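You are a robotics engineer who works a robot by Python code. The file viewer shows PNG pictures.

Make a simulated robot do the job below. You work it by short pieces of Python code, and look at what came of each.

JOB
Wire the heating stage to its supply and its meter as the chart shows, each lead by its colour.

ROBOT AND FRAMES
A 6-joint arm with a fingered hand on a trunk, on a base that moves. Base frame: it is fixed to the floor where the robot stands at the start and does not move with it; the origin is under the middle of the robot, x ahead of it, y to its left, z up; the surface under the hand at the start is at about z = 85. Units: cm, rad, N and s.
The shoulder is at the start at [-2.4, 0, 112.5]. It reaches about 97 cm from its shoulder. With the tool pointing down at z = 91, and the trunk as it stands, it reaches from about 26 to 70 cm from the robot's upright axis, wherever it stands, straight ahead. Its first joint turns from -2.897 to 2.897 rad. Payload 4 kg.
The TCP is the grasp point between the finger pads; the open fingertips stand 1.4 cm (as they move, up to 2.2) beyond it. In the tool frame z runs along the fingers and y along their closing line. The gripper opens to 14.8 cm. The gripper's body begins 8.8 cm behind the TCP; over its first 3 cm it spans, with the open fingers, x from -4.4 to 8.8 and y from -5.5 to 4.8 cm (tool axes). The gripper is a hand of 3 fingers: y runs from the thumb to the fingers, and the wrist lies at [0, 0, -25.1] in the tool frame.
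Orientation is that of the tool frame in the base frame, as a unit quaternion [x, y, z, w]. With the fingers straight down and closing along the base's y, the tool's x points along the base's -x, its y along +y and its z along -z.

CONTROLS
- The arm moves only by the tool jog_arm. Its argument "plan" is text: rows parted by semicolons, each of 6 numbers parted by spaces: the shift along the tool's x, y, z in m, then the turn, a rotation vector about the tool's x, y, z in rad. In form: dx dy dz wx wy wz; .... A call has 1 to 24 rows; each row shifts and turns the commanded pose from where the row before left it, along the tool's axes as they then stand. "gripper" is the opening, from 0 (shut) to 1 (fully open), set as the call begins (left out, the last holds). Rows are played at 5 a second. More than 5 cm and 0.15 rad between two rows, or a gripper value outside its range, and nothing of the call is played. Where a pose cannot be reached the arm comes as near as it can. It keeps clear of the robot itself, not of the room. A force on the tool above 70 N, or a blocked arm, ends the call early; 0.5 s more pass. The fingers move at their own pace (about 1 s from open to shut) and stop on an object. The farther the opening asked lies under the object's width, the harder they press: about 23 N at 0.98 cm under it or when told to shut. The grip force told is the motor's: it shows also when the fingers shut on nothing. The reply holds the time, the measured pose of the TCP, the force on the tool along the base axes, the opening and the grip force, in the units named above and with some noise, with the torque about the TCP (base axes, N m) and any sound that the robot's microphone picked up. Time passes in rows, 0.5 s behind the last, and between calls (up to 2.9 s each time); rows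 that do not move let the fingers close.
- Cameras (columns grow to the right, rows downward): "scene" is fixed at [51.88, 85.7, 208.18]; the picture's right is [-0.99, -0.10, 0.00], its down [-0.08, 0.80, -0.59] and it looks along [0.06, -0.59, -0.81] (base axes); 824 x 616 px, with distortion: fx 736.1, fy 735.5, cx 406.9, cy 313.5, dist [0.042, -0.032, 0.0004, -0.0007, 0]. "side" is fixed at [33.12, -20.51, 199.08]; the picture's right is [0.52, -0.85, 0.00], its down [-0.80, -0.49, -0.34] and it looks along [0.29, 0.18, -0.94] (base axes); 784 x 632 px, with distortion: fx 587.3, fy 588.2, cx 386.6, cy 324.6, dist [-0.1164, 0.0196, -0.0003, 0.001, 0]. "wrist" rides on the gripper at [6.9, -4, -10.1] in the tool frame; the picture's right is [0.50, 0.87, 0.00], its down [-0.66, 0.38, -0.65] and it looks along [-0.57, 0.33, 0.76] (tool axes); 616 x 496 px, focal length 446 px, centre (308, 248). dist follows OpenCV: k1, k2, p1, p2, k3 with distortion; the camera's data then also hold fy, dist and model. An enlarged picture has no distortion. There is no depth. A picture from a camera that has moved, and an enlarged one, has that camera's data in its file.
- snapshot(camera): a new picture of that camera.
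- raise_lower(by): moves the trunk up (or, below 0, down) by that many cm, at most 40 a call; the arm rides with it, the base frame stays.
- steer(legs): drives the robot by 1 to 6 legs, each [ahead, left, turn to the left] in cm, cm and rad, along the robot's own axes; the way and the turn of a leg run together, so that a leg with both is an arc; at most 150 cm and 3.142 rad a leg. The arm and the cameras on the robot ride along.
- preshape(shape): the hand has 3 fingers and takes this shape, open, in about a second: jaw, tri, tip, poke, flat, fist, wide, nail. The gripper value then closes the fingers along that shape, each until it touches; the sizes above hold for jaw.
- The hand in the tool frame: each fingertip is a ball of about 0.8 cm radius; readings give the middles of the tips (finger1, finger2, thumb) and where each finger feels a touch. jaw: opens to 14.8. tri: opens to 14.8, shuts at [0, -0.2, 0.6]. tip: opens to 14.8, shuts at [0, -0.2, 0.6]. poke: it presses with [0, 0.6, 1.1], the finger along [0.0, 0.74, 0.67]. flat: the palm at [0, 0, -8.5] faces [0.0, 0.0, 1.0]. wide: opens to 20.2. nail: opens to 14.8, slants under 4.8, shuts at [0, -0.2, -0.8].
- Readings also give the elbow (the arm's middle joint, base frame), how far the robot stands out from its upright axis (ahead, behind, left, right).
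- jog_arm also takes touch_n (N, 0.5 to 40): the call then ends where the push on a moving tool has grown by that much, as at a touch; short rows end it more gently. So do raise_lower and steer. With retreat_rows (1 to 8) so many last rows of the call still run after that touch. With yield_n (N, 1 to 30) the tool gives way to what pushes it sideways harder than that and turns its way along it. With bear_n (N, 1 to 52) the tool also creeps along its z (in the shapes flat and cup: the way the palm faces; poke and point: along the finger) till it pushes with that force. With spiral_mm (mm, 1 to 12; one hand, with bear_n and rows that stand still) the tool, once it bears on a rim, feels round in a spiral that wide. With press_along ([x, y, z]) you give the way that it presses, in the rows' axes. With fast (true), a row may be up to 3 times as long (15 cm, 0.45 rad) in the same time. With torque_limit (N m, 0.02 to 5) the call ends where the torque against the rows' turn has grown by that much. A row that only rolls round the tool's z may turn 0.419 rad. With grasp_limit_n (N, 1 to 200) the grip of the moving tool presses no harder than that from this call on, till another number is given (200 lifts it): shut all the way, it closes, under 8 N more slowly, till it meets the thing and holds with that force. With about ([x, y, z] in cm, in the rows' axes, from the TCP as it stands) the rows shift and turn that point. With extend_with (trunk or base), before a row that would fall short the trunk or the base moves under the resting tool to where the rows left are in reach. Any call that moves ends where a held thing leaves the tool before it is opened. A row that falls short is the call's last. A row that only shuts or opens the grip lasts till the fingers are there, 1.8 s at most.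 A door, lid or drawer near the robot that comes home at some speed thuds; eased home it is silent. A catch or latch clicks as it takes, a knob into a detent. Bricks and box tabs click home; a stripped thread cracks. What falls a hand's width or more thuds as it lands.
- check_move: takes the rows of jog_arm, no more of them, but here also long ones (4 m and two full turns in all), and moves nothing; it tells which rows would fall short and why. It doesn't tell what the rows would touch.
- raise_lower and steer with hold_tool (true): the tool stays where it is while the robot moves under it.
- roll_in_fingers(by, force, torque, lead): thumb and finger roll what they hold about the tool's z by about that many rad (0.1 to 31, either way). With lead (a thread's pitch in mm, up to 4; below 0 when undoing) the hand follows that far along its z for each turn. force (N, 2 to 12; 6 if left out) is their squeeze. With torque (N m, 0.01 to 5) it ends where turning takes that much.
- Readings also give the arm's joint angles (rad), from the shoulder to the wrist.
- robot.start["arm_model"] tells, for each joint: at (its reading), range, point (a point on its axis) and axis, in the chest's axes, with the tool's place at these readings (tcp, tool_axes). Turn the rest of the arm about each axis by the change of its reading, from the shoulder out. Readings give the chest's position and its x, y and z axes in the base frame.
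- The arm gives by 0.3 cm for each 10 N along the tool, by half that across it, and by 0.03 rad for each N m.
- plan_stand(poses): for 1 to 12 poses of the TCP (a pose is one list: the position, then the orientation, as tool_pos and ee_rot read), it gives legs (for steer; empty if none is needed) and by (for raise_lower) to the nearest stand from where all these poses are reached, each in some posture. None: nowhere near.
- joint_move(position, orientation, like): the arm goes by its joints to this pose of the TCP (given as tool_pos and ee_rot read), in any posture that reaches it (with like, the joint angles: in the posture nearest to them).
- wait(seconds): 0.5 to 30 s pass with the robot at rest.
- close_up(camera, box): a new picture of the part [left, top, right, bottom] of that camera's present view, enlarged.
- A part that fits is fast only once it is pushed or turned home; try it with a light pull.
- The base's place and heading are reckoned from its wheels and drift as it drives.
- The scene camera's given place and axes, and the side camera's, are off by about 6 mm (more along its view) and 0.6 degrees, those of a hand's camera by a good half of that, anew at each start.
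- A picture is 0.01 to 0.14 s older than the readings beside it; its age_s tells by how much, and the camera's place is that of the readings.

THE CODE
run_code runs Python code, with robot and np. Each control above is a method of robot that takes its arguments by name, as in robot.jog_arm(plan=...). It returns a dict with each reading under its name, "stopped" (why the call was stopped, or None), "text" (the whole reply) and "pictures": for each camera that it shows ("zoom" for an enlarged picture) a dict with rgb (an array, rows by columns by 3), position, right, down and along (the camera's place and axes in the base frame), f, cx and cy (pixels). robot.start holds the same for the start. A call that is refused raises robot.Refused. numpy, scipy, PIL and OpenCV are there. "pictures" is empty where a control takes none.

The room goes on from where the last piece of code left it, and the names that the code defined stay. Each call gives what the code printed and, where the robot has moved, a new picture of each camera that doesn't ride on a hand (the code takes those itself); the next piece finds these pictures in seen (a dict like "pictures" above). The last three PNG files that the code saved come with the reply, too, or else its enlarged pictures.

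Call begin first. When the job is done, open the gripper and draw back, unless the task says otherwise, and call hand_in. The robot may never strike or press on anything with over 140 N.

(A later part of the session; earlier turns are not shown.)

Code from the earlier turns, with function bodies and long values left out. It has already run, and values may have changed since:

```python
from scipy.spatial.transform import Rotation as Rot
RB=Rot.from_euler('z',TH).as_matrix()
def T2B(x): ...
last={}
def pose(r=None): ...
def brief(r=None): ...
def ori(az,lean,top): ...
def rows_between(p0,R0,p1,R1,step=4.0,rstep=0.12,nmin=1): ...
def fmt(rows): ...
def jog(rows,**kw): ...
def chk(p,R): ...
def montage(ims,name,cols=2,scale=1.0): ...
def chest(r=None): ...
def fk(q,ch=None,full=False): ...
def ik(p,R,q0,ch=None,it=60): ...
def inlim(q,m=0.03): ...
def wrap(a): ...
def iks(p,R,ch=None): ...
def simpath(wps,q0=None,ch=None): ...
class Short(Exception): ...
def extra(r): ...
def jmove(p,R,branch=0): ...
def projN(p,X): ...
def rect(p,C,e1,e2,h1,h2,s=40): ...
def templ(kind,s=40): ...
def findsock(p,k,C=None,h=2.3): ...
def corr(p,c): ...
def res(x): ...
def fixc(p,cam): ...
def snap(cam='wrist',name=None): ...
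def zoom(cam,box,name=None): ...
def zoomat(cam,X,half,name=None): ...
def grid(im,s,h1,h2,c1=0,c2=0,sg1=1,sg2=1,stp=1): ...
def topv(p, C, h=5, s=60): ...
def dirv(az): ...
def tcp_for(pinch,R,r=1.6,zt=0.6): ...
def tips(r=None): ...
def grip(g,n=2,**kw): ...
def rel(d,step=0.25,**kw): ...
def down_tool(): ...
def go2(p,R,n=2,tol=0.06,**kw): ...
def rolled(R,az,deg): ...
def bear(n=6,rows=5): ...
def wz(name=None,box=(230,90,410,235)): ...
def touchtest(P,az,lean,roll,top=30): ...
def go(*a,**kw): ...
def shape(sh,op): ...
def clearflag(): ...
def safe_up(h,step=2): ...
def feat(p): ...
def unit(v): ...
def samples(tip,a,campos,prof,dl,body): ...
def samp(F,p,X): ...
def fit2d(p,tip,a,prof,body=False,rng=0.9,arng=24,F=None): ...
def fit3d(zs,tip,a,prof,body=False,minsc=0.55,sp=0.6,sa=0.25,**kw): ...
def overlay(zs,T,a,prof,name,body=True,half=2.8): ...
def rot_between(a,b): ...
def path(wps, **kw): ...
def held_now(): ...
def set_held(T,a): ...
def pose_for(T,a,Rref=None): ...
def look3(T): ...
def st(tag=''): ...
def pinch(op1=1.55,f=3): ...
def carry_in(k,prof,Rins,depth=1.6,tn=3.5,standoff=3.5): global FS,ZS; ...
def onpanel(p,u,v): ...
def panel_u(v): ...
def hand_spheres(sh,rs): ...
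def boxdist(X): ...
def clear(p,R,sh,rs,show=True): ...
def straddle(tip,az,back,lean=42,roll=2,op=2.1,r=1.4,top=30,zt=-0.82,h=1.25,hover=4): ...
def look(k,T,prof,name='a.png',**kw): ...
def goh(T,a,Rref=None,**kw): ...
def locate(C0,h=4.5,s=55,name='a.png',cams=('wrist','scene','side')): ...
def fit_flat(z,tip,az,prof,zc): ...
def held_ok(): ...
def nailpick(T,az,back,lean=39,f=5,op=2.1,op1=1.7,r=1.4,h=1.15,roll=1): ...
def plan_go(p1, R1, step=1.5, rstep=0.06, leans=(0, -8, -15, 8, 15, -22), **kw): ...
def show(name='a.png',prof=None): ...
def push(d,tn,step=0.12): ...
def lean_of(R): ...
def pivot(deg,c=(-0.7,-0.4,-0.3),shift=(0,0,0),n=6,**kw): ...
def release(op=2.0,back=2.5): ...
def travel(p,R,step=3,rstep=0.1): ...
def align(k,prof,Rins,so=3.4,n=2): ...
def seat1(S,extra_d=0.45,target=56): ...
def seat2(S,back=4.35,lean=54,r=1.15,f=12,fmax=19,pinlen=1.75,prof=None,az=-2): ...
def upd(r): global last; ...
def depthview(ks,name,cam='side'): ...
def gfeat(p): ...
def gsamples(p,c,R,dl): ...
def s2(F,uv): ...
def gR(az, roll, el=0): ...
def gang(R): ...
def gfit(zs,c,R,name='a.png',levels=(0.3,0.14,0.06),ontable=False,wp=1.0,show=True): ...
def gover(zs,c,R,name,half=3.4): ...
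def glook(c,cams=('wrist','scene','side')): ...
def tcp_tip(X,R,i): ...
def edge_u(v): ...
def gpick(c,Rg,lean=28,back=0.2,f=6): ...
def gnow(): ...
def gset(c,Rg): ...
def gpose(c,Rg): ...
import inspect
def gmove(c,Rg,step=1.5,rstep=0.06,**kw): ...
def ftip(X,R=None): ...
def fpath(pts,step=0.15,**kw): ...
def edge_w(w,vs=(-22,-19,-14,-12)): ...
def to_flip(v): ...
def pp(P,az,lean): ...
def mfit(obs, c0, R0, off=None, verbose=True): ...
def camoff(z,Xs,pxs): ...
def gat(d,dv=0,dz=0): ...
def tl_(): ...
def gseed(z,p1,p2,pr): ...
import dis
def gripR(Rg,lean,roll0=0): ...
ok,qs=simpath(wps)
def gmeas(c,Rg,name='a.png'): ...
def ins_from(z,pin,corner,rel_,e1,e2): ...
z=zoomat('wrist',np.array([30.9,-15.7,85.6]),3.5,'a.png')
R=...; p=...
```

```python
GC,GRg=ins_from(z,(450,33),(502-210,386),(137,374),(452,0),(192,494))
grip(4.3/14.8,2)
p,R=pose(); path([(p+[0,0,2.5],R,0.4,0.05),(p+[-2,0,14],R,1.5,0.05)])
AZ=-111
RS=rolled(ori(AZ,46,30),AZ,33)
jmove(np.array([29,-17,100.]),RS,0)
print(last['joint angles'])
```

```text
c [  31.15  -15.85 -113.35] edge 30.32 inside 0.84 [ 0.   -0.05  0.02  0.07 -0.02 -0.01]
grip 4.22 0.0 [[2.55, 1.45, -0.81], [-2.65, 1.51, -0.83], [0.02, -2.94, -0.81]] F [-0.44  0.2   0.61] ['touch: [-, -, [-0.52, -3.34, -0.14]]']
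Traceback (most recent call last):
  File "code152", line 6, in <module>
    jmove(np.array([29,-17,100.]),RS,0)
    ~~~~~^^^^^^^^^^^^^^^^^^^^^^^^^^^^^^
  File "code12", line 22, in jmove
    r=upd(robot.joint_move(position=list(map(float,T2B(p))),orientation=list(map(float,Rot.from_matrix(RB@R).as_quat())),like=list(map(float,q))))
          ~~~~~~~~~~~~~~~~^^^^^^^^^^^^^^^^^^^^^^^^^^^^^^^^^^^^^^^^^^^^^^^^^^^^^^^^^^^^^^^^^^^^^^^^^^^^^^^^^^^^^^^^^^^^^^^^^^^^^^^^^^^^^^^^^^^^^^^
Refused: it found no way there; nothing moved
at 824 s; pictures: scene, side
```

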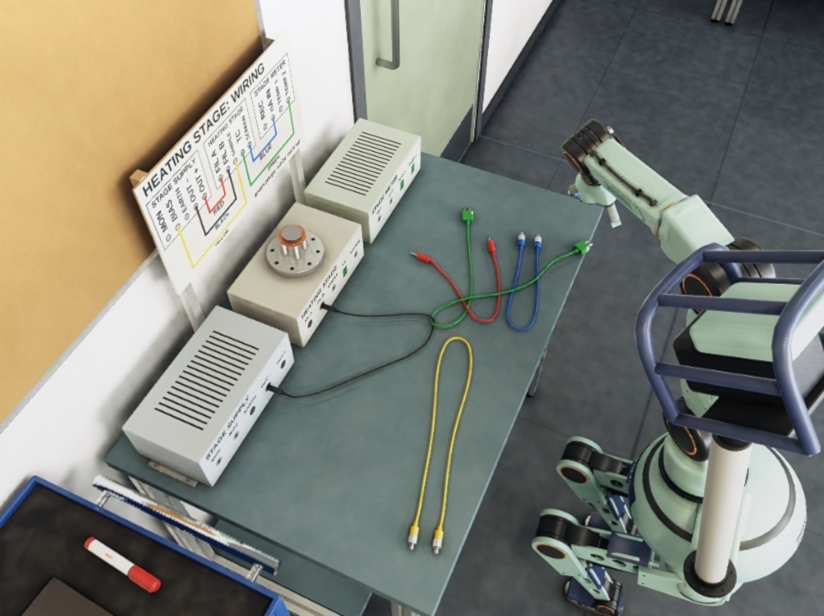

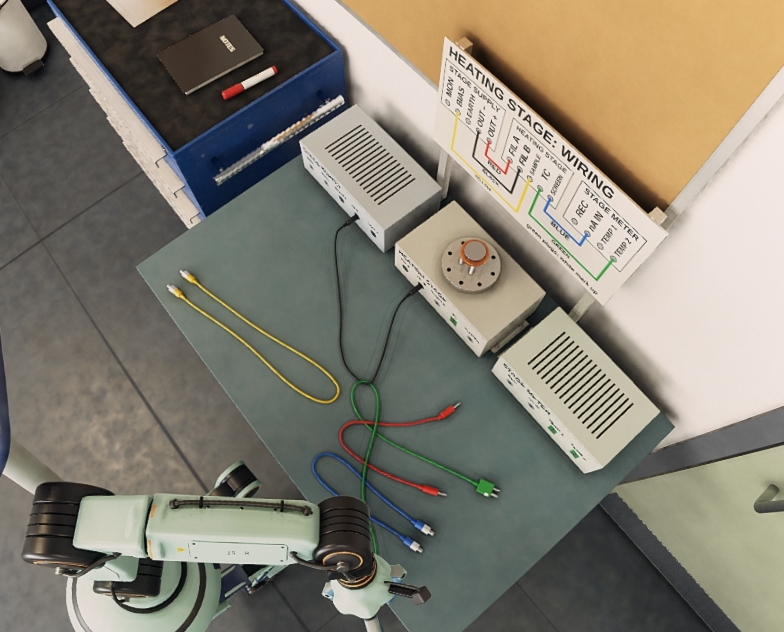

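```python
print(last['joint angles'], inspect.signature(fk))
def jq(q):
    q=np.array(q,float); p,R=fk(q)[:2]
    r=upd(robot.joint_move(position=list(map(float,T2B(p))),orientation=list(map(float,Rot.from_matrix(RB@R).as_quat())),like=list(map(float,q))))
    print('jq',pose()[0],r['joint angles'],r['stopped'])
print(fk(np.array(last['joint angles']))[0], pose()[0])
qT=iks(np.array([29,-17,100.]),RS)[0][0]; print(qT)
for q in ([0.75,-0.2,0,1.85,0.6,0.6,1.7],[0.75,-0.3,0,2.05,1.5,0.25,0.9],[0.65,-0.3,0,2.05,1.7,-0.3,0.8]):
    print(q,np.round(fk(np.array(q))[0],1))
```

```text
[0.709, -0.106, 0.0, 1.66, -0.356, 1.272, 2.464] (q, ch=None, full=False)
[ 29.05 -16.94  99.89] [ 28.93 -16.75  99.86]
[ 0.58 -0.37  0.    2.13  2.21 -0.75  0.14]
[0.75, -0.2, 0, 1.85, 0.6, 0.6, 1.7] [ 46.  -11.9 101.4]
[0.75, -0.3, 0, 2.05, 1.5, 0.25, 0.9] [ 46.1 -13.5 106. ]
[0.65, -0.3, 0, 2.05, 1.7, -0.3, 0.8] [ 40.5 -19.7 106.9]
at 824 s; pictures: none, as the robot has not moved
```

```python
for q in ([0.75,-0.2,0,1.85,0.6,0.6,1.7],[0.75,-0.3,0,2.05,1.5,0.25,0.9],[0.65,-0.3,0,2.05,1.8,-0.4,0.6]):
    jq(q)
ok,qs=simpath([(np.array([29,-17,97.]),RS),(np.array([30,-16,86.]),RS)]); print(ok,np.round(qs[::6],2))
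```

```text
jq [ 45.91 -11.9  101.29] [0.749, -0.197, 0.0, 1.845, 0.59, 0.599, 1.709] None
Traceback (most recent call last):
  File "code154", line 2, in <module>
    jq(q)
    ~~^^^
  File "code153", line 4, in jq
    r=upd(robot.joint_move(position=list(map(float,T2B(p))),orientation=list(map(float,Rot.from_matrix(RB@R).as_quat())),like=list(map(float,q))))
          ~~~~~~~~~~~~~~~~^^^^^^^^^^^^^^^^^^^^^^^^^^^^^^^^^^^^^^^^^^^^^^^^^^^^^^^^^^^^^^^^^^^^^^^^^^^^^^^^^^^^^^^^^^^^^^^^^^^^^^^^^^^^^^^^^^^^^^^
Refused: it found no way there; nothing moved
at 826 s; pictures: scene, side
```

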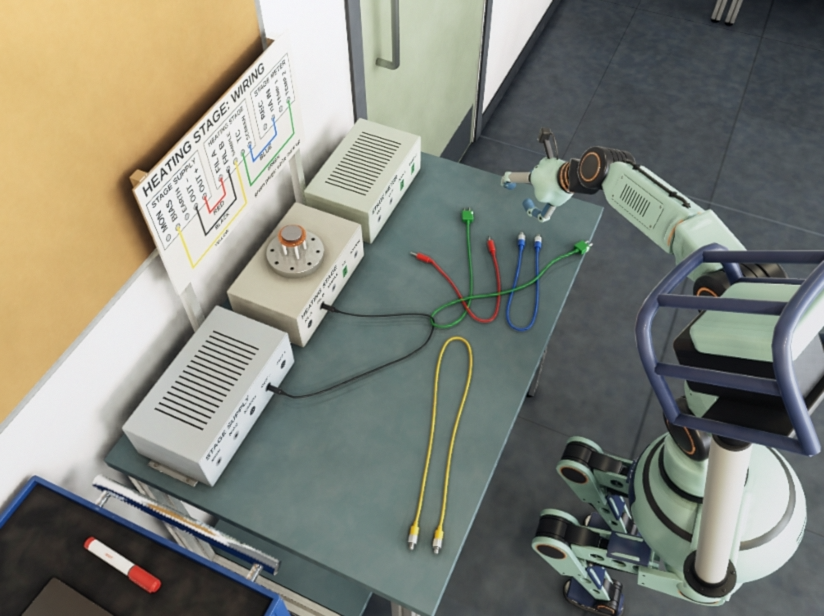

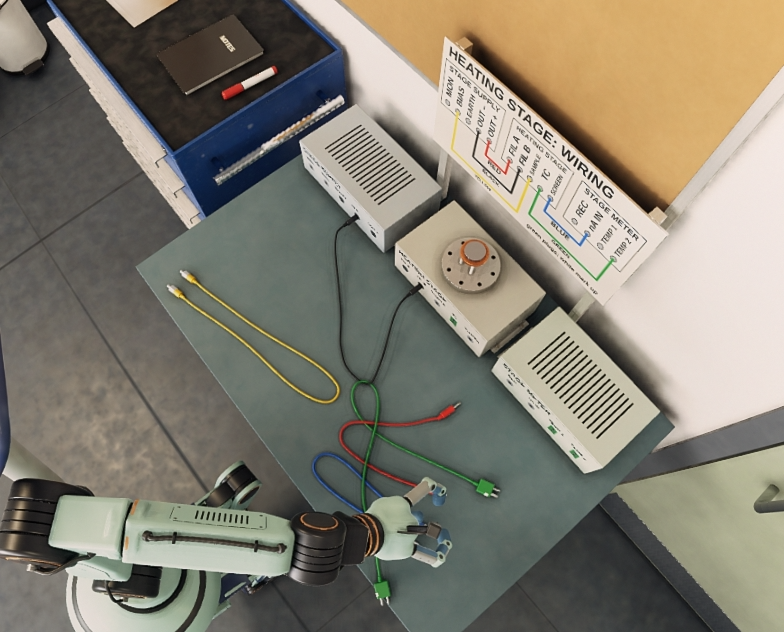

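```python
for q in ([0.7,-0.1,0,1.85,1.5,0.25,0.9],[0.6,-0.1,0,1.85,1.9,-0.45,0.5]):
    print(np.round(fk(np.array(q))[0],1)); jq(q)
ok,qs=simpath([(np.array([33,-20,94.]),RS),(np.array([30,-16,86.]),RS)]); print(ok,np.round(qs[::4],2))
```

```text
[ 53.3 -16.1 105. ]
jq [ 53.31 -16.06 104.93] [0.7, -0.094, 0.0, 1.84, 1.468, 0.25, 0.932] None
[ 44.7 -23.5 104.3]
jq [ 44.7  -23.51 104.29] [0.604, -0.096, 0.0, 1.843, 1.916, -0.445, 0.482] None
True [[ 0.6  -0.1   0.    1.84  1.92 -0.44  0.48]
 [ 0.59 -0.13  0.    1.92  1.96 -0.5   0.44]
 [ 0.58 -0.15  0.    1.99  1.99 -0.56  0.41]
 [ 0.58 -0.17  0.    2.05  2.01 -0.62  0.39]
 [ 0.57 -0.18  0.    2.12  2.03 -0.67  0.38]
 [ 0.53 -0.18  0.    2.23  1.9  -0.66  0.58]
 [ 0.48 -0.16  0.    2.34  1.76 -0.67  0.78]]
at 829 s; pictures: scene, side
```

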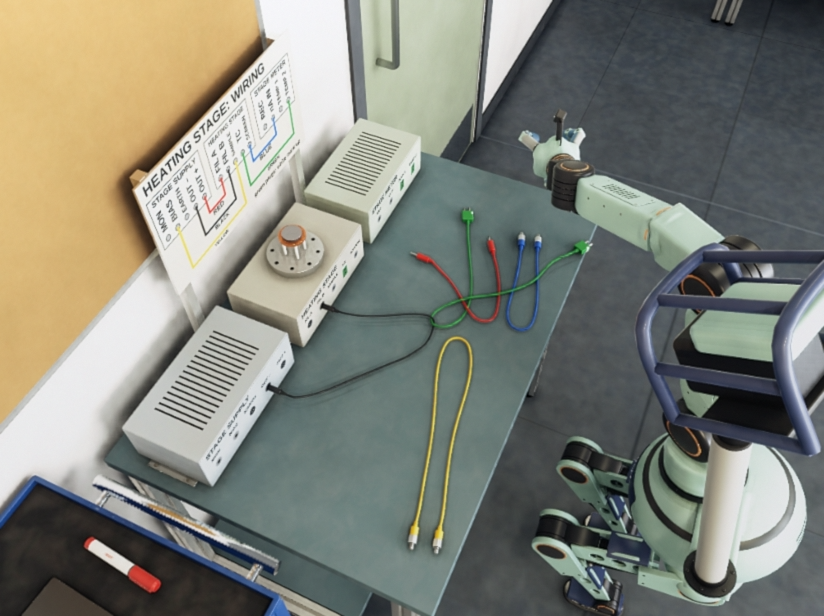

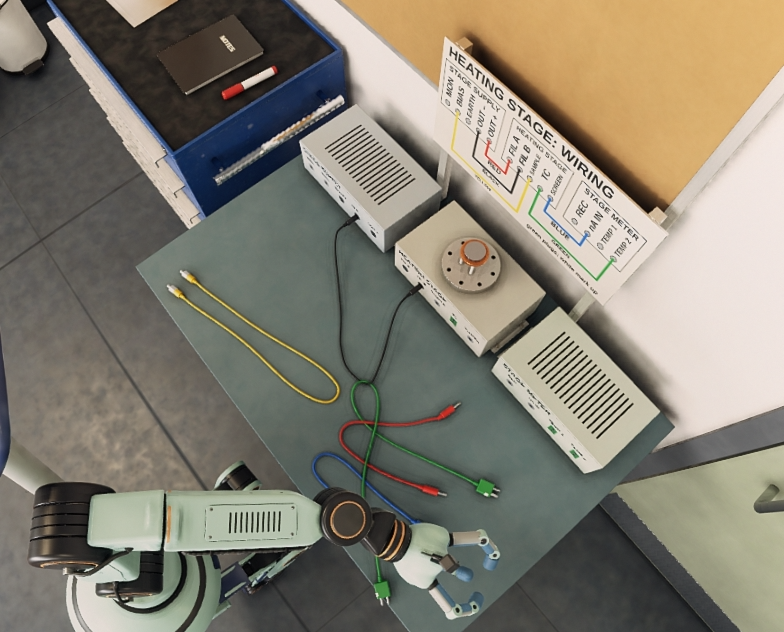

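```python
AZ=-113; LE=46
GC=np.array([31.18,-15.85,85.6]); gx=dirv(AZ); gy=np.array([gx[1],-gx[0],0.]); print(gx,gy)
def FT(yF,zF,yT,zT,x=0.25,C=None):
    C=GC if C is None else C
    F=C+gx*x+gy*yF; F[2]=zF; T=C+gx*x+gy*yT; T[2]=zT
    D=np.linalg.norm(F-T); rho=np.degrees(np.arctan2(zT-zF,yF-yT))
    R=rolled(ori(AZ,LE,30),AZ,rho)
    return tcp_for((F+T)/2,R,D/3**.5,-0.82),R,(D/3**.5-0.45)/0.595
pA,RA,op=FT(2.3,84.0,-2.55,86.2); print(pA,op)
go(np.array([33,-20,94.]),RS,1.5,0.07)
grip(op/14.8,2)
go(pA+[0,0,4.5],RA,1.0,0.05); print(tips())
zs=glook(GC); c,Rg,sc=gfit(zs,GC,gR(AZ,0),'a.png',levels=(0.14,0.06),ontable=True); w=snap('wrist','c.png'); print(edge_w(w,(-24,-21,-12,-10)))
```

```text
[-0.39 -0.92  0.  ] [-0.92  0.39  0.  ]
[ 30.35 -17.57  85.59] 4.411366157117702
go err 0.19 cm 0.006 rad p [ 33.17 -19.91  93.98] q [ 0.56 -0.17  0.    2.11  2.02 -0.68  0.4 ] F [0.32 0.63 0.1 ] []
grip 4.2 0.0 [[2.55, 1.45, -0.81], [-2.65, 1.51, -0.83], [0.02, -2.94, -0.81]] F [0.   0.05 0.43] []
go err 0.12 cm 0.003 rad p [ 30.27 -17.48  90.06] q [ 0.52 -0.16  0.    2.18  2.08 -0.77  0.34] F [ 0.03 -0.41 -0.1 ] []
[[ 28.69 -18.39  92.5 ]
 [ 28.92 -15.1   88.48]
 [ 33.21 -17.    90.68]]
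gfit c [ 31.47 -15.81  85.91] az -118.2 roll -3.9 el -12.5 scores [ 0.64  0.26  0.   -0.    0.46  0.33]
[(-24, np.float64(30.46), 32.5), (-21, np.float64(30.48), 30.8), (-12, np.float64(30.58), 24.5), (-10, np.float64(30.6), 23.3)]
at 834 s; pictures: scene, side, a.png, c.png
```

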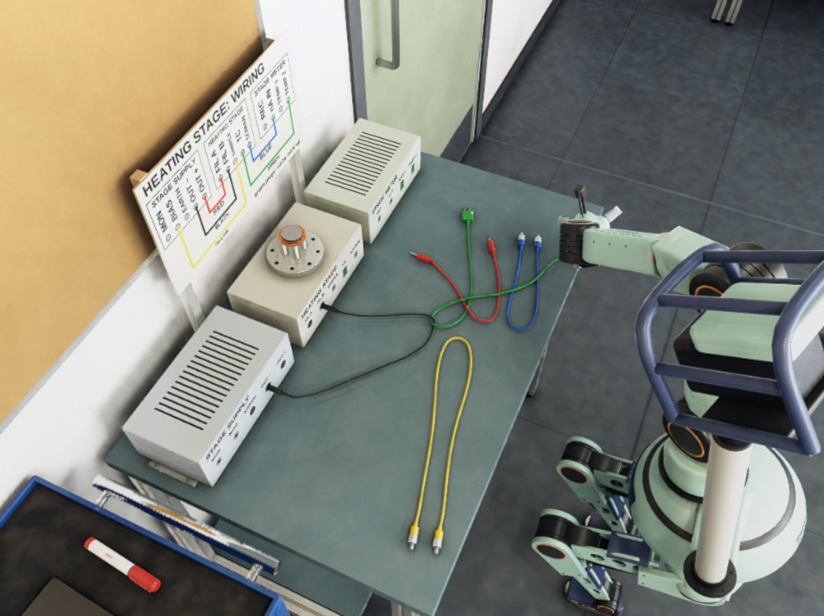

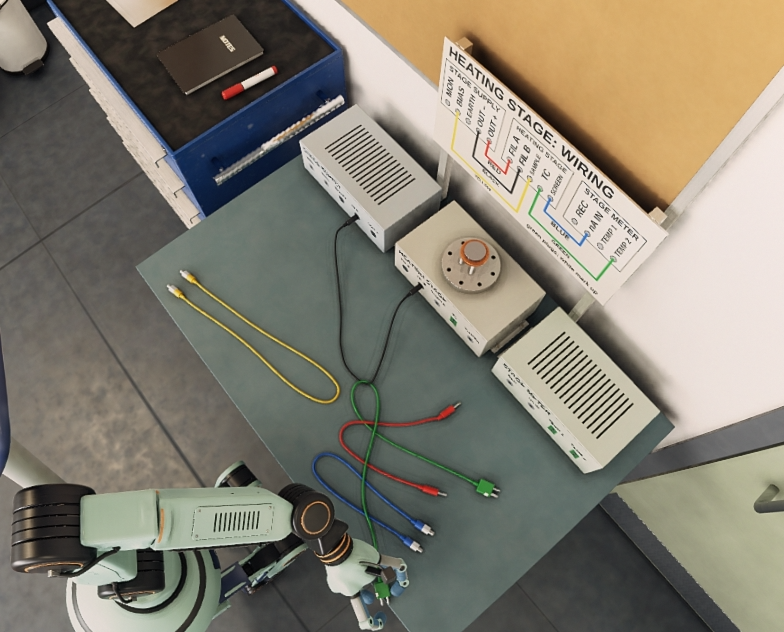

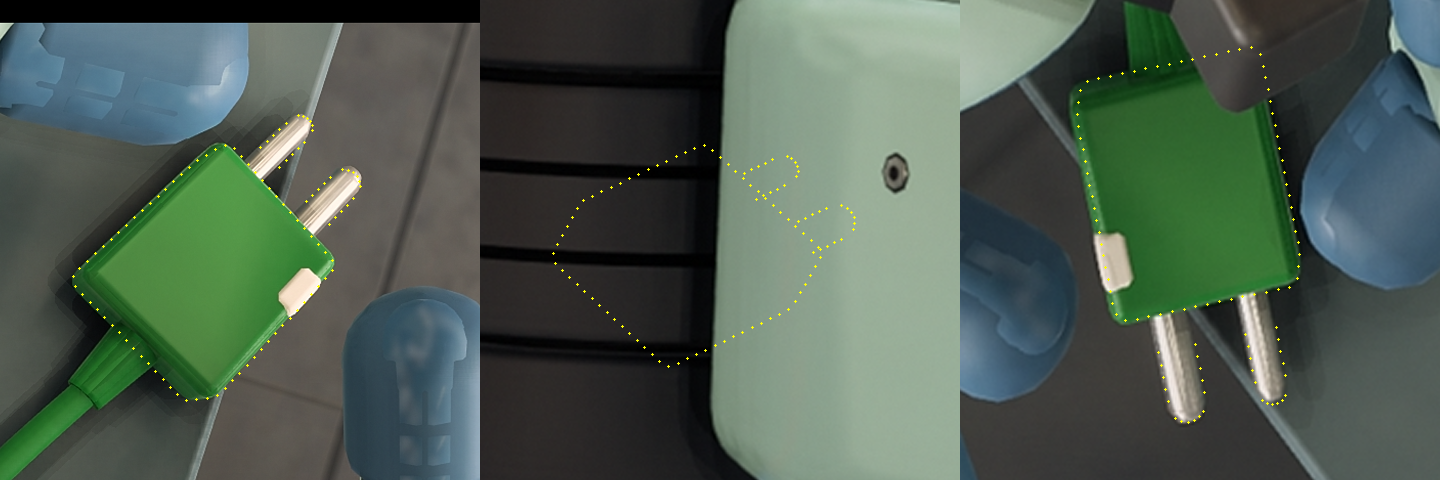

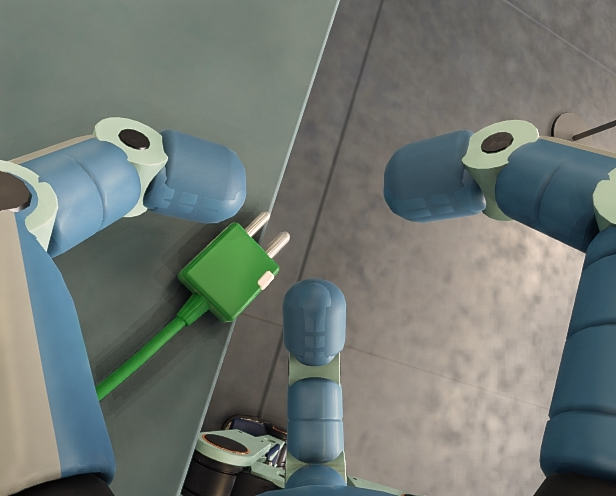

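```python
AZ=-114; GC=np.array([31.38,-15.85,85.6]); gx=dirv(AZ); gy=np.array([gx[1],-gx[0],0.])
pA,RA,op=FT(2.35,84.0,-2.4,86.2)
go(pA,RA,0.3,0.03,touch_n=2.5); print(tips(),tl_())
go(pA+[0.9,0,0],RA,0.08,0.03,touch_n=2.0); t=tips(); print(t,tl_())
zs=glook(GC,('wrist','side')); montage(zs,'b.png',cols=2,scale=0.8)
```

```text
go err 0.19 cm 0.006 rad p [ 30.38 -17.67  85.63] q [ 0.49 -0.07  0.    2.23  1.96 -0.74  0.53] F [0.25 0.51 0.  ] []
[[ 28.79 -18.55  88.07]
 [ 29.07 -15.26  84.05]
 [ 33.34 -17.23  86.25]] []
STOP stopped in row 13: the force on the tool changed by as much as was asked; the commanded pose now lies on the row's line, as far along as the tool got
go err 0.18 cm 0.004 rad p [ 31.16 -17.48  85.59] q [ 0.48 -0.06  0.    2.21  1.97 -0.75  0.53] F [-2.47 -1.14  0.9 ] ['touch: [-, [-2.57, 0.93, -0.85], -]', "stopped in row 13: the force on the tool changed by as much as was asked; the commanded pose now lies on the row's line, as far along as the tool got"]
[[ 29.56 -18.37  88.02]
 [ 29.78 -15.09  84.03]
 [ 34.11 -17.05  86.23]] ['touch: [-, [-2.57, 0.93, -0.85], -]']
at 840 s; pictures: scene, side, b.png
```

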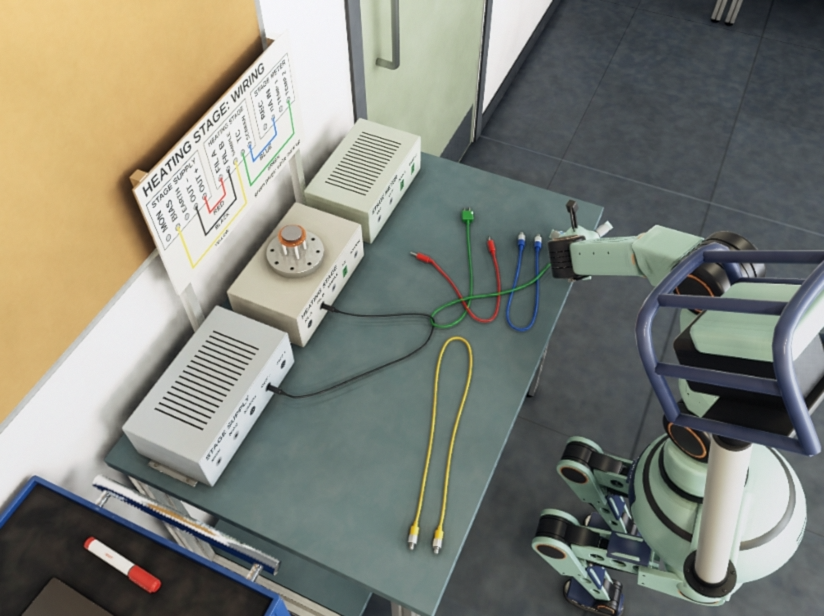

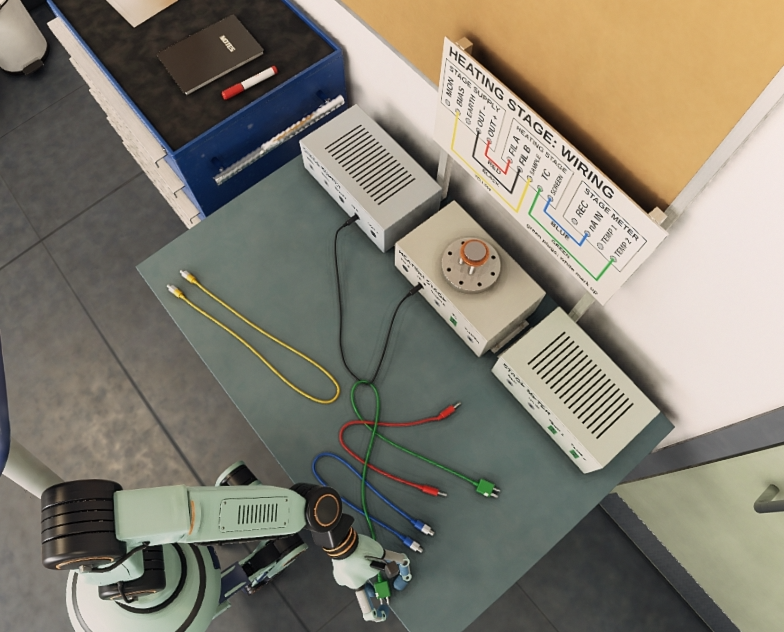

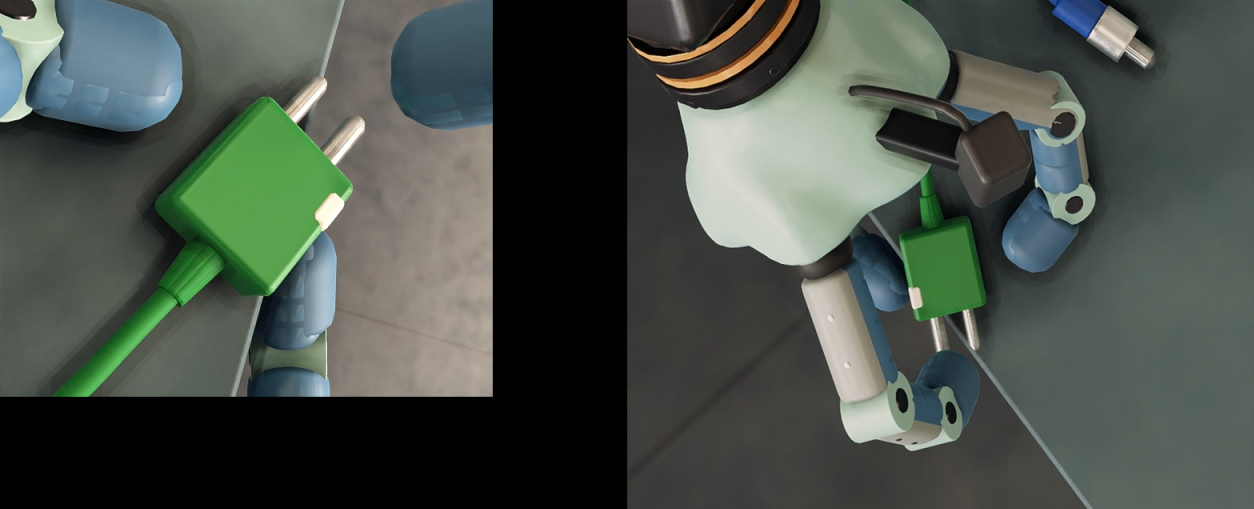

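```python
for yT in (-2.1,-1.65,-1.25):
    p,R,op=FT(1.75,84.05,yT,86.05,x=0.15)
    go(p,R,0.12,0.03,quiet=True); grip(op/14.8,2)
    t=tips(); print(yT,round(op,2),[np.round([(x-GC)@gx,(x-GC)@gy,x[2]-85],2) for x in t])
zs=glook(GC,('wrist','side')); montage(zs,'b.png',cols=2,scale=0.8)
```

```text
grip 3.39 0.1 [[2.21, 1.33, -0.82], [-2.13, 1.31, -0.79], [0.03, -2.47, -0.79]] F [-1.02  0.36  0.08] ['touch: [-, [-2.3, 0.58, -0.7], -]']
-2.1 3.45 [array([2.89, 1.12, 2.53]), array([ 0.3 ,  1.79, -0.89]), array([ 0.29, -2.09,  1.09])]
grip 2.88 0.1 [[1.94, 1.06, -0.78], [-1.91, 1.22, -0.76], [-0.04, -2.29, -0.82]] F [-0.94 -0.02 -0.08] ['touch: [-, [-2.06, 0.5, -0.79], -]']
-1.65 3.07 [array([2.35, 1.15, 2.13]), array([ 0.1 ,  1.73, -0.94]), array([-0.04, -1.72,  1.05])]
grip 2.63 0.1 [[1.79, 0.93, -0.85], [-1.85, 1.1, -0.81], [-0.04, -2.26, -0.78]] F [-0.46 -0.06 -0.33] ['touch: [-, [-2.1, 0.6, -0.77], -]']
-1.25 2.74 [array([2.38, 1.52, 1.84]), array([ 0.28,  1.9 , -1.12]), array([ 0.24, -1.33,  0.92])]
at 847 s; pictures: scene, side, b.png
```

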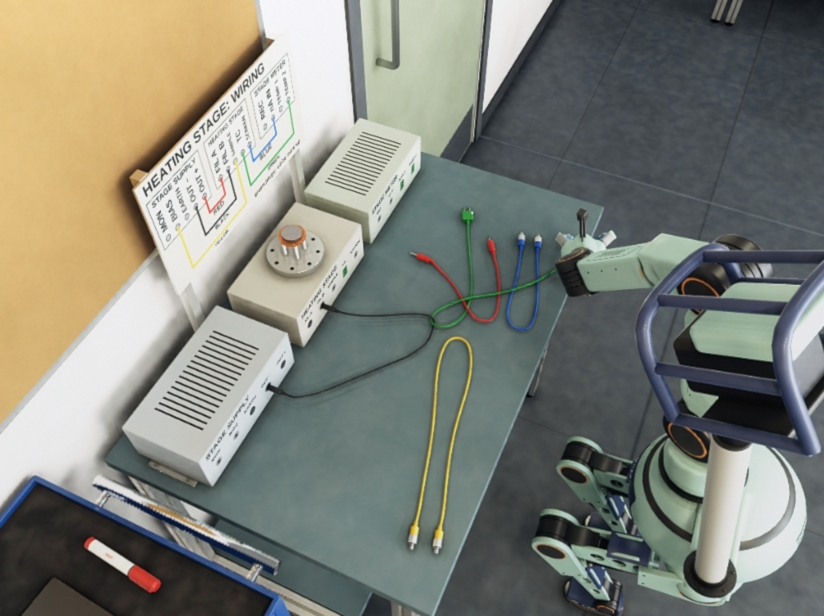

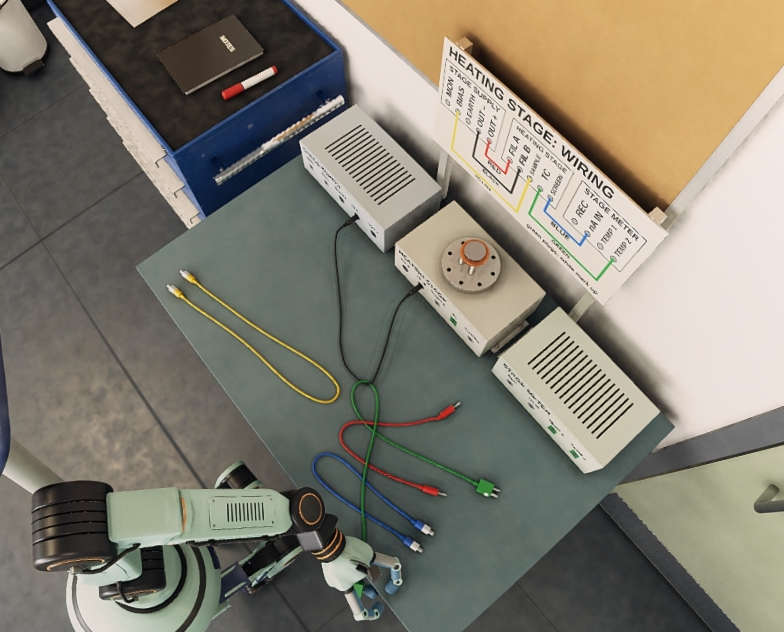

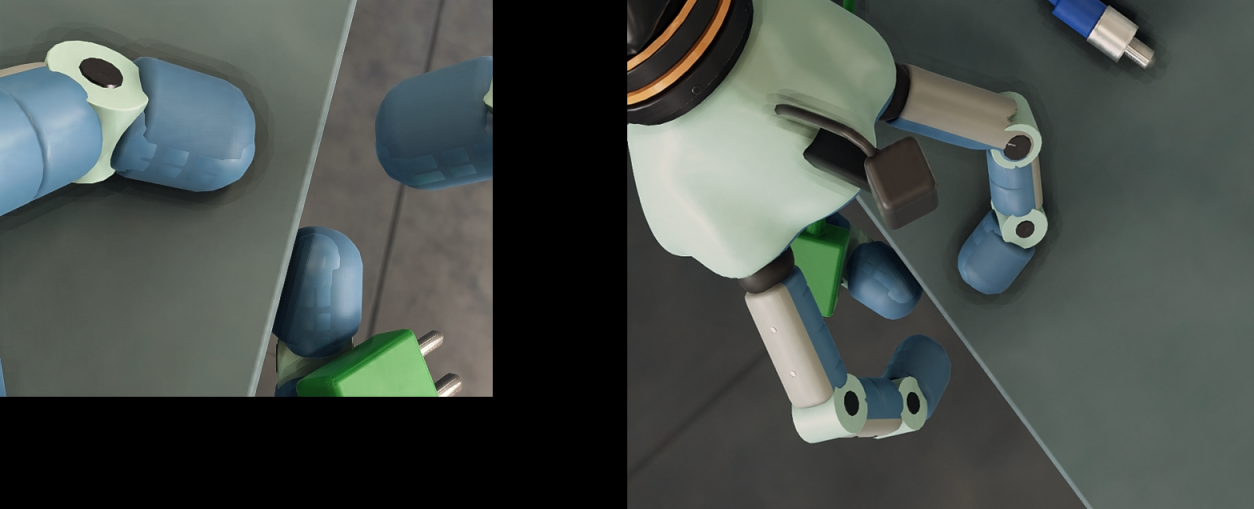

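```python
w=snap('wrist','c.png'); a=zoomat('side',np.array([28,-14,84.]),7,'a.png'); b=zoomat('scene',np.array([28,-14,84.]),8,'b.png'); print(last['text'])
```

```text
t: 847.1
tool_pos: [23.32, -25.86, 85.09]
ee_rot: [-0.461, 0.759, -0.321, -0.33]
force: [-0.3, 0.4, 0.7]
mean force: [-0.45, 0.09, -0.33]
wrist_torque: [0.01, 0.02, -0.01]
opening: 2.63
finger_force: 0.1
shape: nail
fingertips: [[1.79, 0.93, -0.85], [-1.85, 1.1, -0.81], [-0.04, -2.26, -0.78]]
touch: [-, [-2.1, 0.6, -0.77], -]
joint angles: [0.471, -0.093, 0.0, 2.325, 1.721, -0.703, 0.892]
elbow: [12.91, 13.4, 123.58]
joints allow a turn about the tool's z of: [2.094, -3.84]
trunk travel left (down, up): [-2.7, 29.0]
robot x, y, heading: [5.25, 15.77, -0.32]
stands out: [37.5, 31.1, 35.9, 36.2]
chest position: [1.12, 17.27, 87.95]
chest axes: [[0.9208, -0.3059, -0.242], [0.3153, 0.949, 0.0], [0.2297, -0.0763, 0.9703]]
at 847 s; pictures: c.png, a.png, b.png
```

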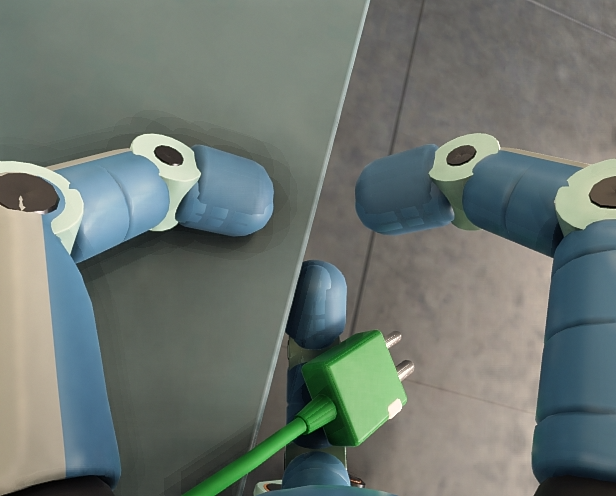

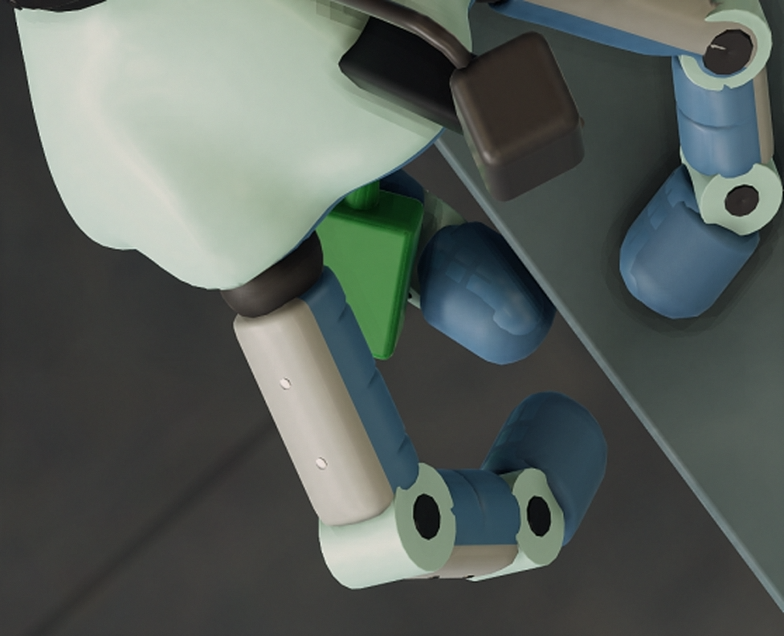

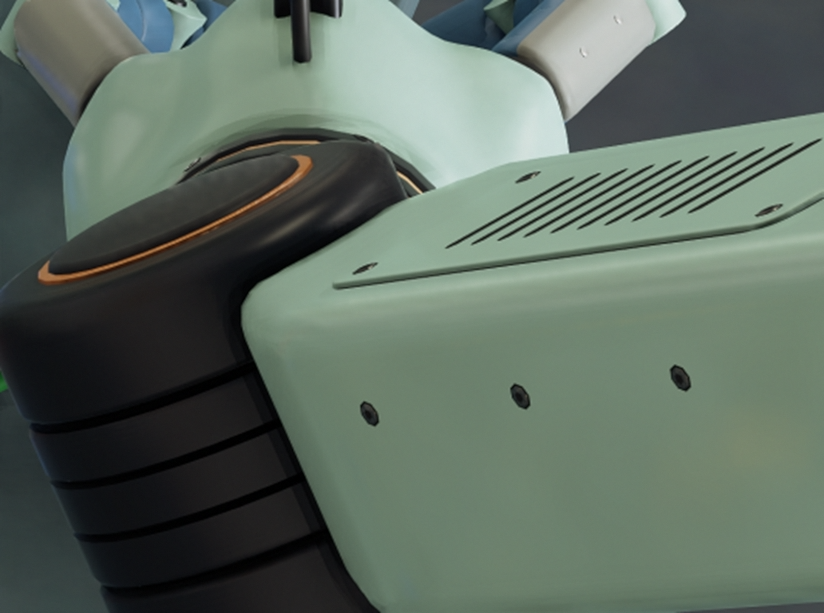

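```python
p,R=pose(); path([(p+[-0.15,0,0.3],R,0.15,0.03),(p+[0.3,0,5.5],R,0.3,0.03)])
w=snap('wrist','c.png'); print(tips())
```

```text
[[ 29.23 -17.43  92.53]
 [ 29.91 -15.29  89.53]
 [ 32.88 -16.55  91.57]]
at 852 s; pictures: scene, side, c.png
```

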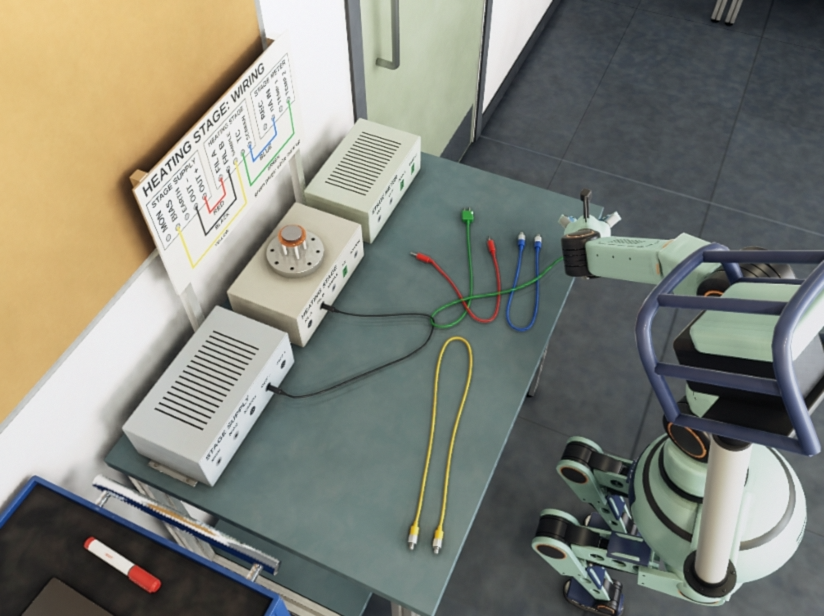

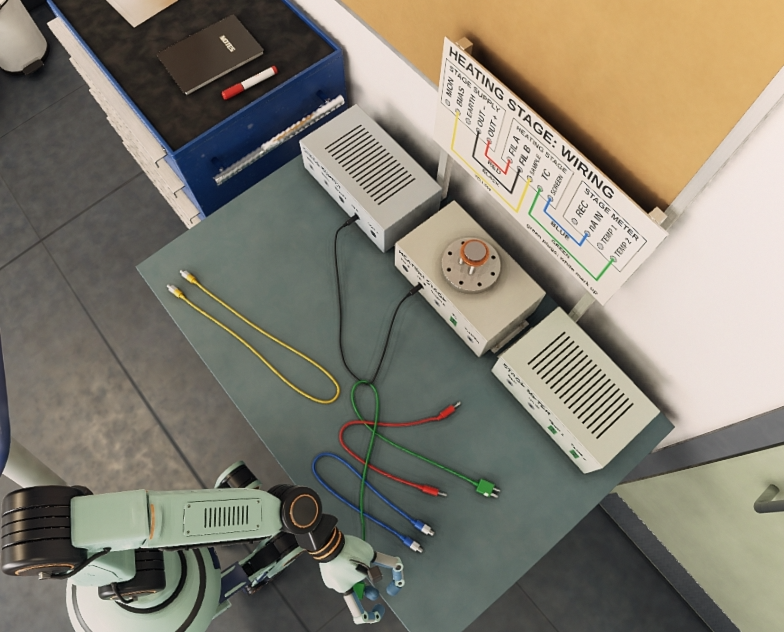

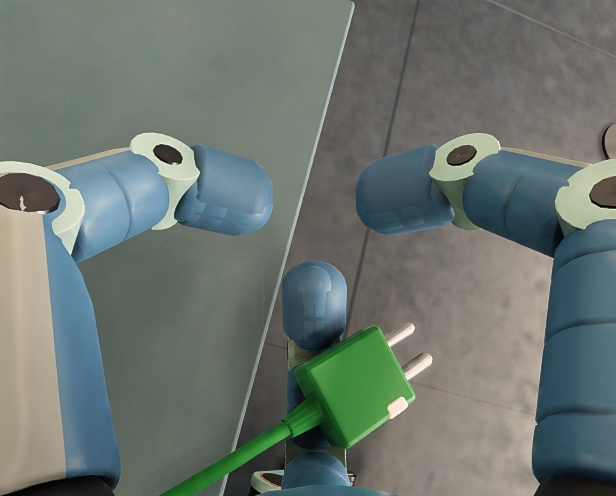

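```python
p,R=pose(); go(p+[5.0,-2.0,-0.5],R,0.4,0.03)
R2=ori(AZ,40,30); p2=tcp_for(np.array([35.0,-18.3,86.6]),R2,2.1,-0.82)
R1=rolled(ori(AZ,44,30),AZ,15); p1=tcp_for(np.array([35.6,-18.2,87.7]),R1,2.1,-0.82)
print(simpath([(p1,R1),(p2,R2)])[0])
path([(p1,R1,0.4,0.04),(p2,R2,0.3,0.04)])
w=snap('wrist','c.png'); print(tips(),tl_())
```

```text
go err 0.05 cm 0.000 rad p [ 35.67 -19.11  90.24] q [ 0.47 -0.06  0.    2.09  1.94 -0.76  0.6 ] F [-0.73  0.28  0.2 ] []
True
[[ 34.1  -20.65  88.6 ]
 [ 33.39 -17.61  86.52]
 [ 36.9  -19.1   86.4 ]] []
at 859 s; pictures: scene, side, c.png
```

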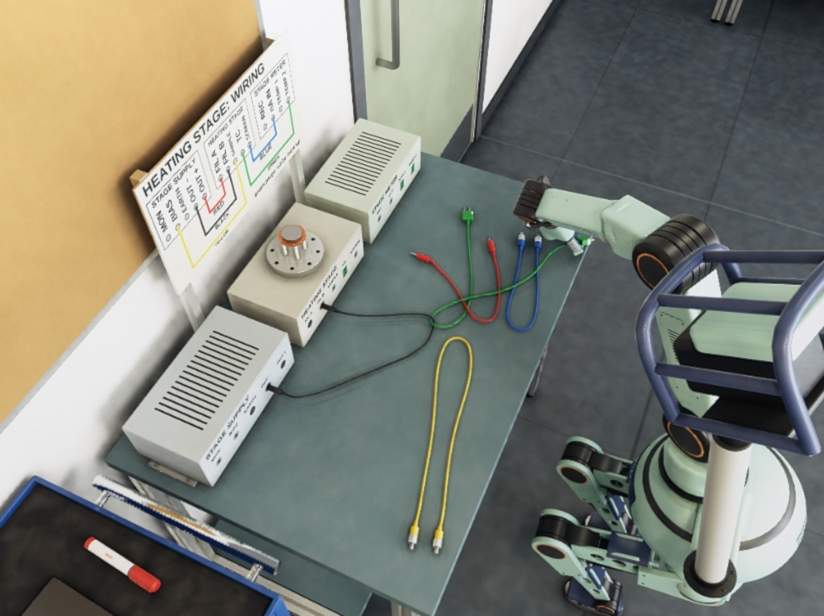

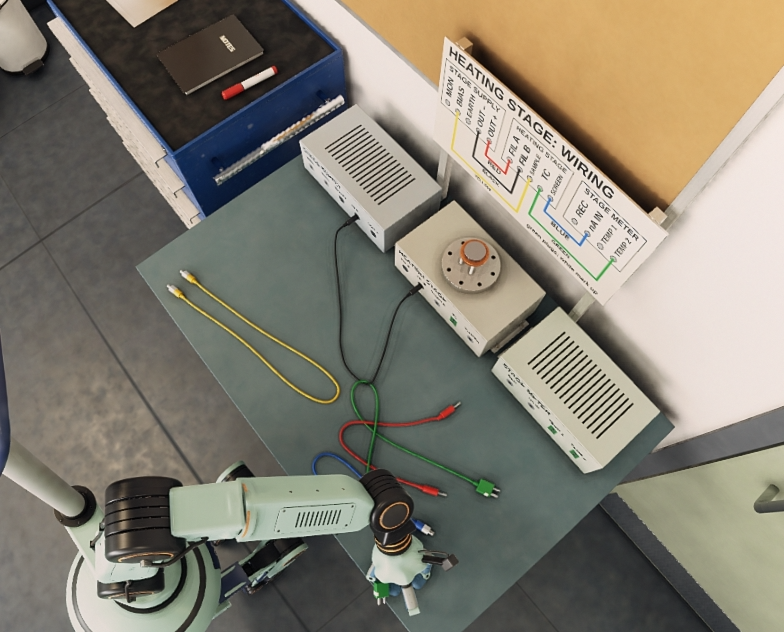

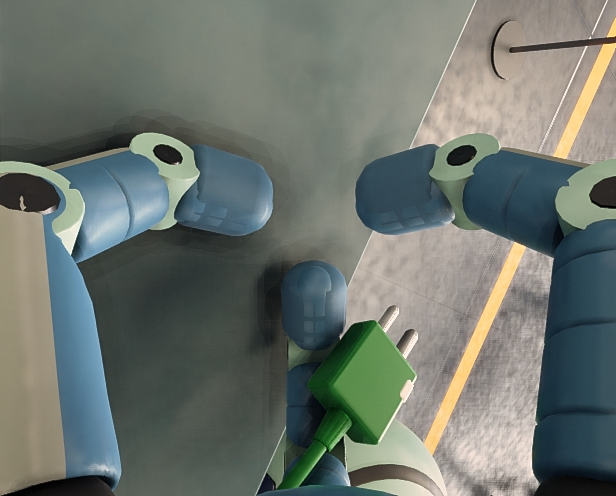

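```python
p,R=pose(); path([(p+[0.5,-0.5,0.9],R,0.3,0.03),(p+[4.0,-2.5,0.9],R,0.4,0.03)])
R3=ori(AZ,12,30); p3=tcp_for(np.array([38.3,-19.8,86.6]),R3,2.1,-0.82)
print(simpath([(p3,R3)])[0])
go(p3,R3,0.3,0.04)
w=snap('wrist','c.png'); print(tips(),tl_())
```

```text
False
Traceback (most recent call last):
  File "code162", line 4, in <module>
    go(p3,R3,0.3,0.04)
    ~~^^^^^^^^^^^^^^^^
  File "code30", line 4, in go
    r=_go(*a,**kw)
  File "code12", line 8, in go
    if not ok: raise Short('path fails at %s'%qs[-1])
               ^^^^^^^^^^^^^^^^^^^^^^^^^^^^^^^^^^^^^^
Short: path fails at [ 0.66  0.24  0.    1.54  2.84 -1.1  -0.62]
at 862 s; pictures: scene, side
```

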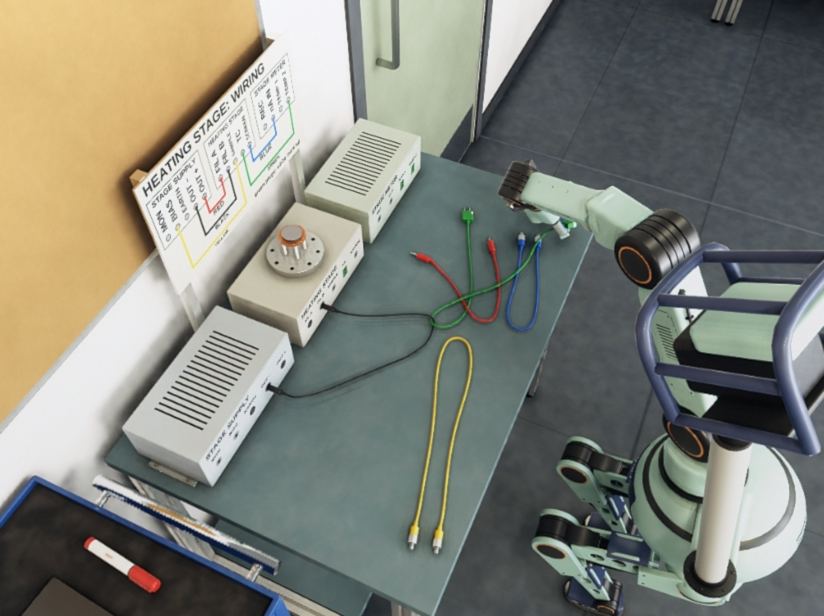

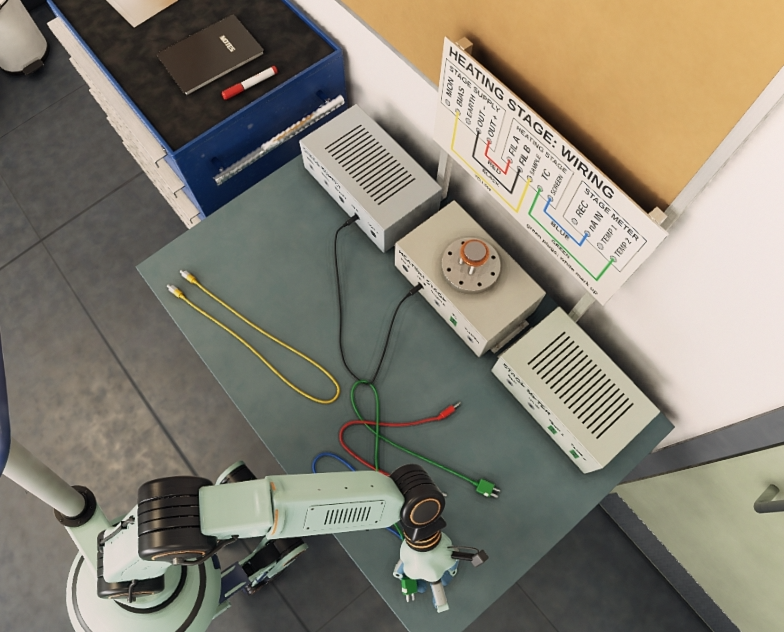

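```python
R3=ori(AZ,22,30); p3=tcp_for(np.array([38.3,-20.3,86.5]),R3,2.1,-0.82)
go(p3,R3,0.3,0.04)
w=snap('wrist','c.png'); print(tips(),tl_())
```

```text
Traceback (most recent call last):
  File "code163", line 2, in <module>
    go(p3,R3,0.3,0.04)
    ~~^^^^^^^^^^^^^^^^
  File "code30", line 4, in go
    r=_go(*a,**kw)
  File "code12", line 8, in go
    if not ok: raise Short('path fails at %s'%qs[-1])
               ^^^^^^^^^^^^^^^^^^^^^^^^^^^^^^^^^^^^^^
Short: path fails at [ 0.67  0.23  0.    1.55  2.85 -1.08 -0.62]
at 862 s; pictures: none, as the robot has not moved
```

```python
print(last['joint angles'])
for az_ in (-114,-130):
  for le in (35,30,25,20):
    for ro in (0,-8):
        R3=rolled(ori(az_,le,30),az_,ro); p3=tcp_for(np.array([38.3,-20.3,86.6]),R3,2.1,-0.82)
        print(az_,le,ro,np.round(iks(p3,R3)[0][0],2))
w=snap('wrist','c.png')
```

```text
[0.541, 0.25, 0.0, 1.578, 2.501, -1.121, -0.333]
-114 35 0 [ 0.57  0.22  0.    1.62  2.6  -1.07 -0.4 ]
-114 35 -8 [ 0.57  0.3   0.    1.5   2.61 -1.23 -0.5 ]
-114 30 0 [ 0.62  0.22  0.    1.59  2.71 -1.07 -0.5 ]
-114 30 -8 [ 0.61  0.3   0.    1.47  2.72 -1.24 -0.58]
-114 25 0 [ 0.66  0.23  0.    1.57  2.83 -1.08 -0.6 ]
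-114 25 -8 [ 0.64  0.31  0.    1.44  2.82 -1.25 -0.66]
-114 20 0 [ 0.7   0.24  0.    1.54  2.94 -1.09 -0.7 ]
-114 20 -8 [ 0.68  0.32  0.    1.41  2.91 -1.27 -0.73]
-130 35 0 [ 0.57  0.32  0.    1.46  2.65 -1.28 -0.22]
-130 35 -8 [ 0.58  0.4   0.    1.34  2.68 -1.43 -0.33]
-130 30 0 [ 0.61  0.3   0.    1.46  2.74 -1.26 -0.29]
-130 30 -8 [ 0.62  0.39  0.    1.33  2.77 -1.42 -0.39]
-130 25 0 [ 0.65  0.3   0.    1.46  2.84 -1.24 -0.36]
-130 25 -8 [ 0.66  0.38  0.    1.32  2.86 -1.41 -0.44]
-130 20 0 [ 0.7   0.29  0.    1.45  2.94 -1.22 -0.43]
-130 20 -8 [ 0.7   0.38  0.    1.31  2.95 -1.41 -0.5 ]
at 862 s; pictures: c.png
```

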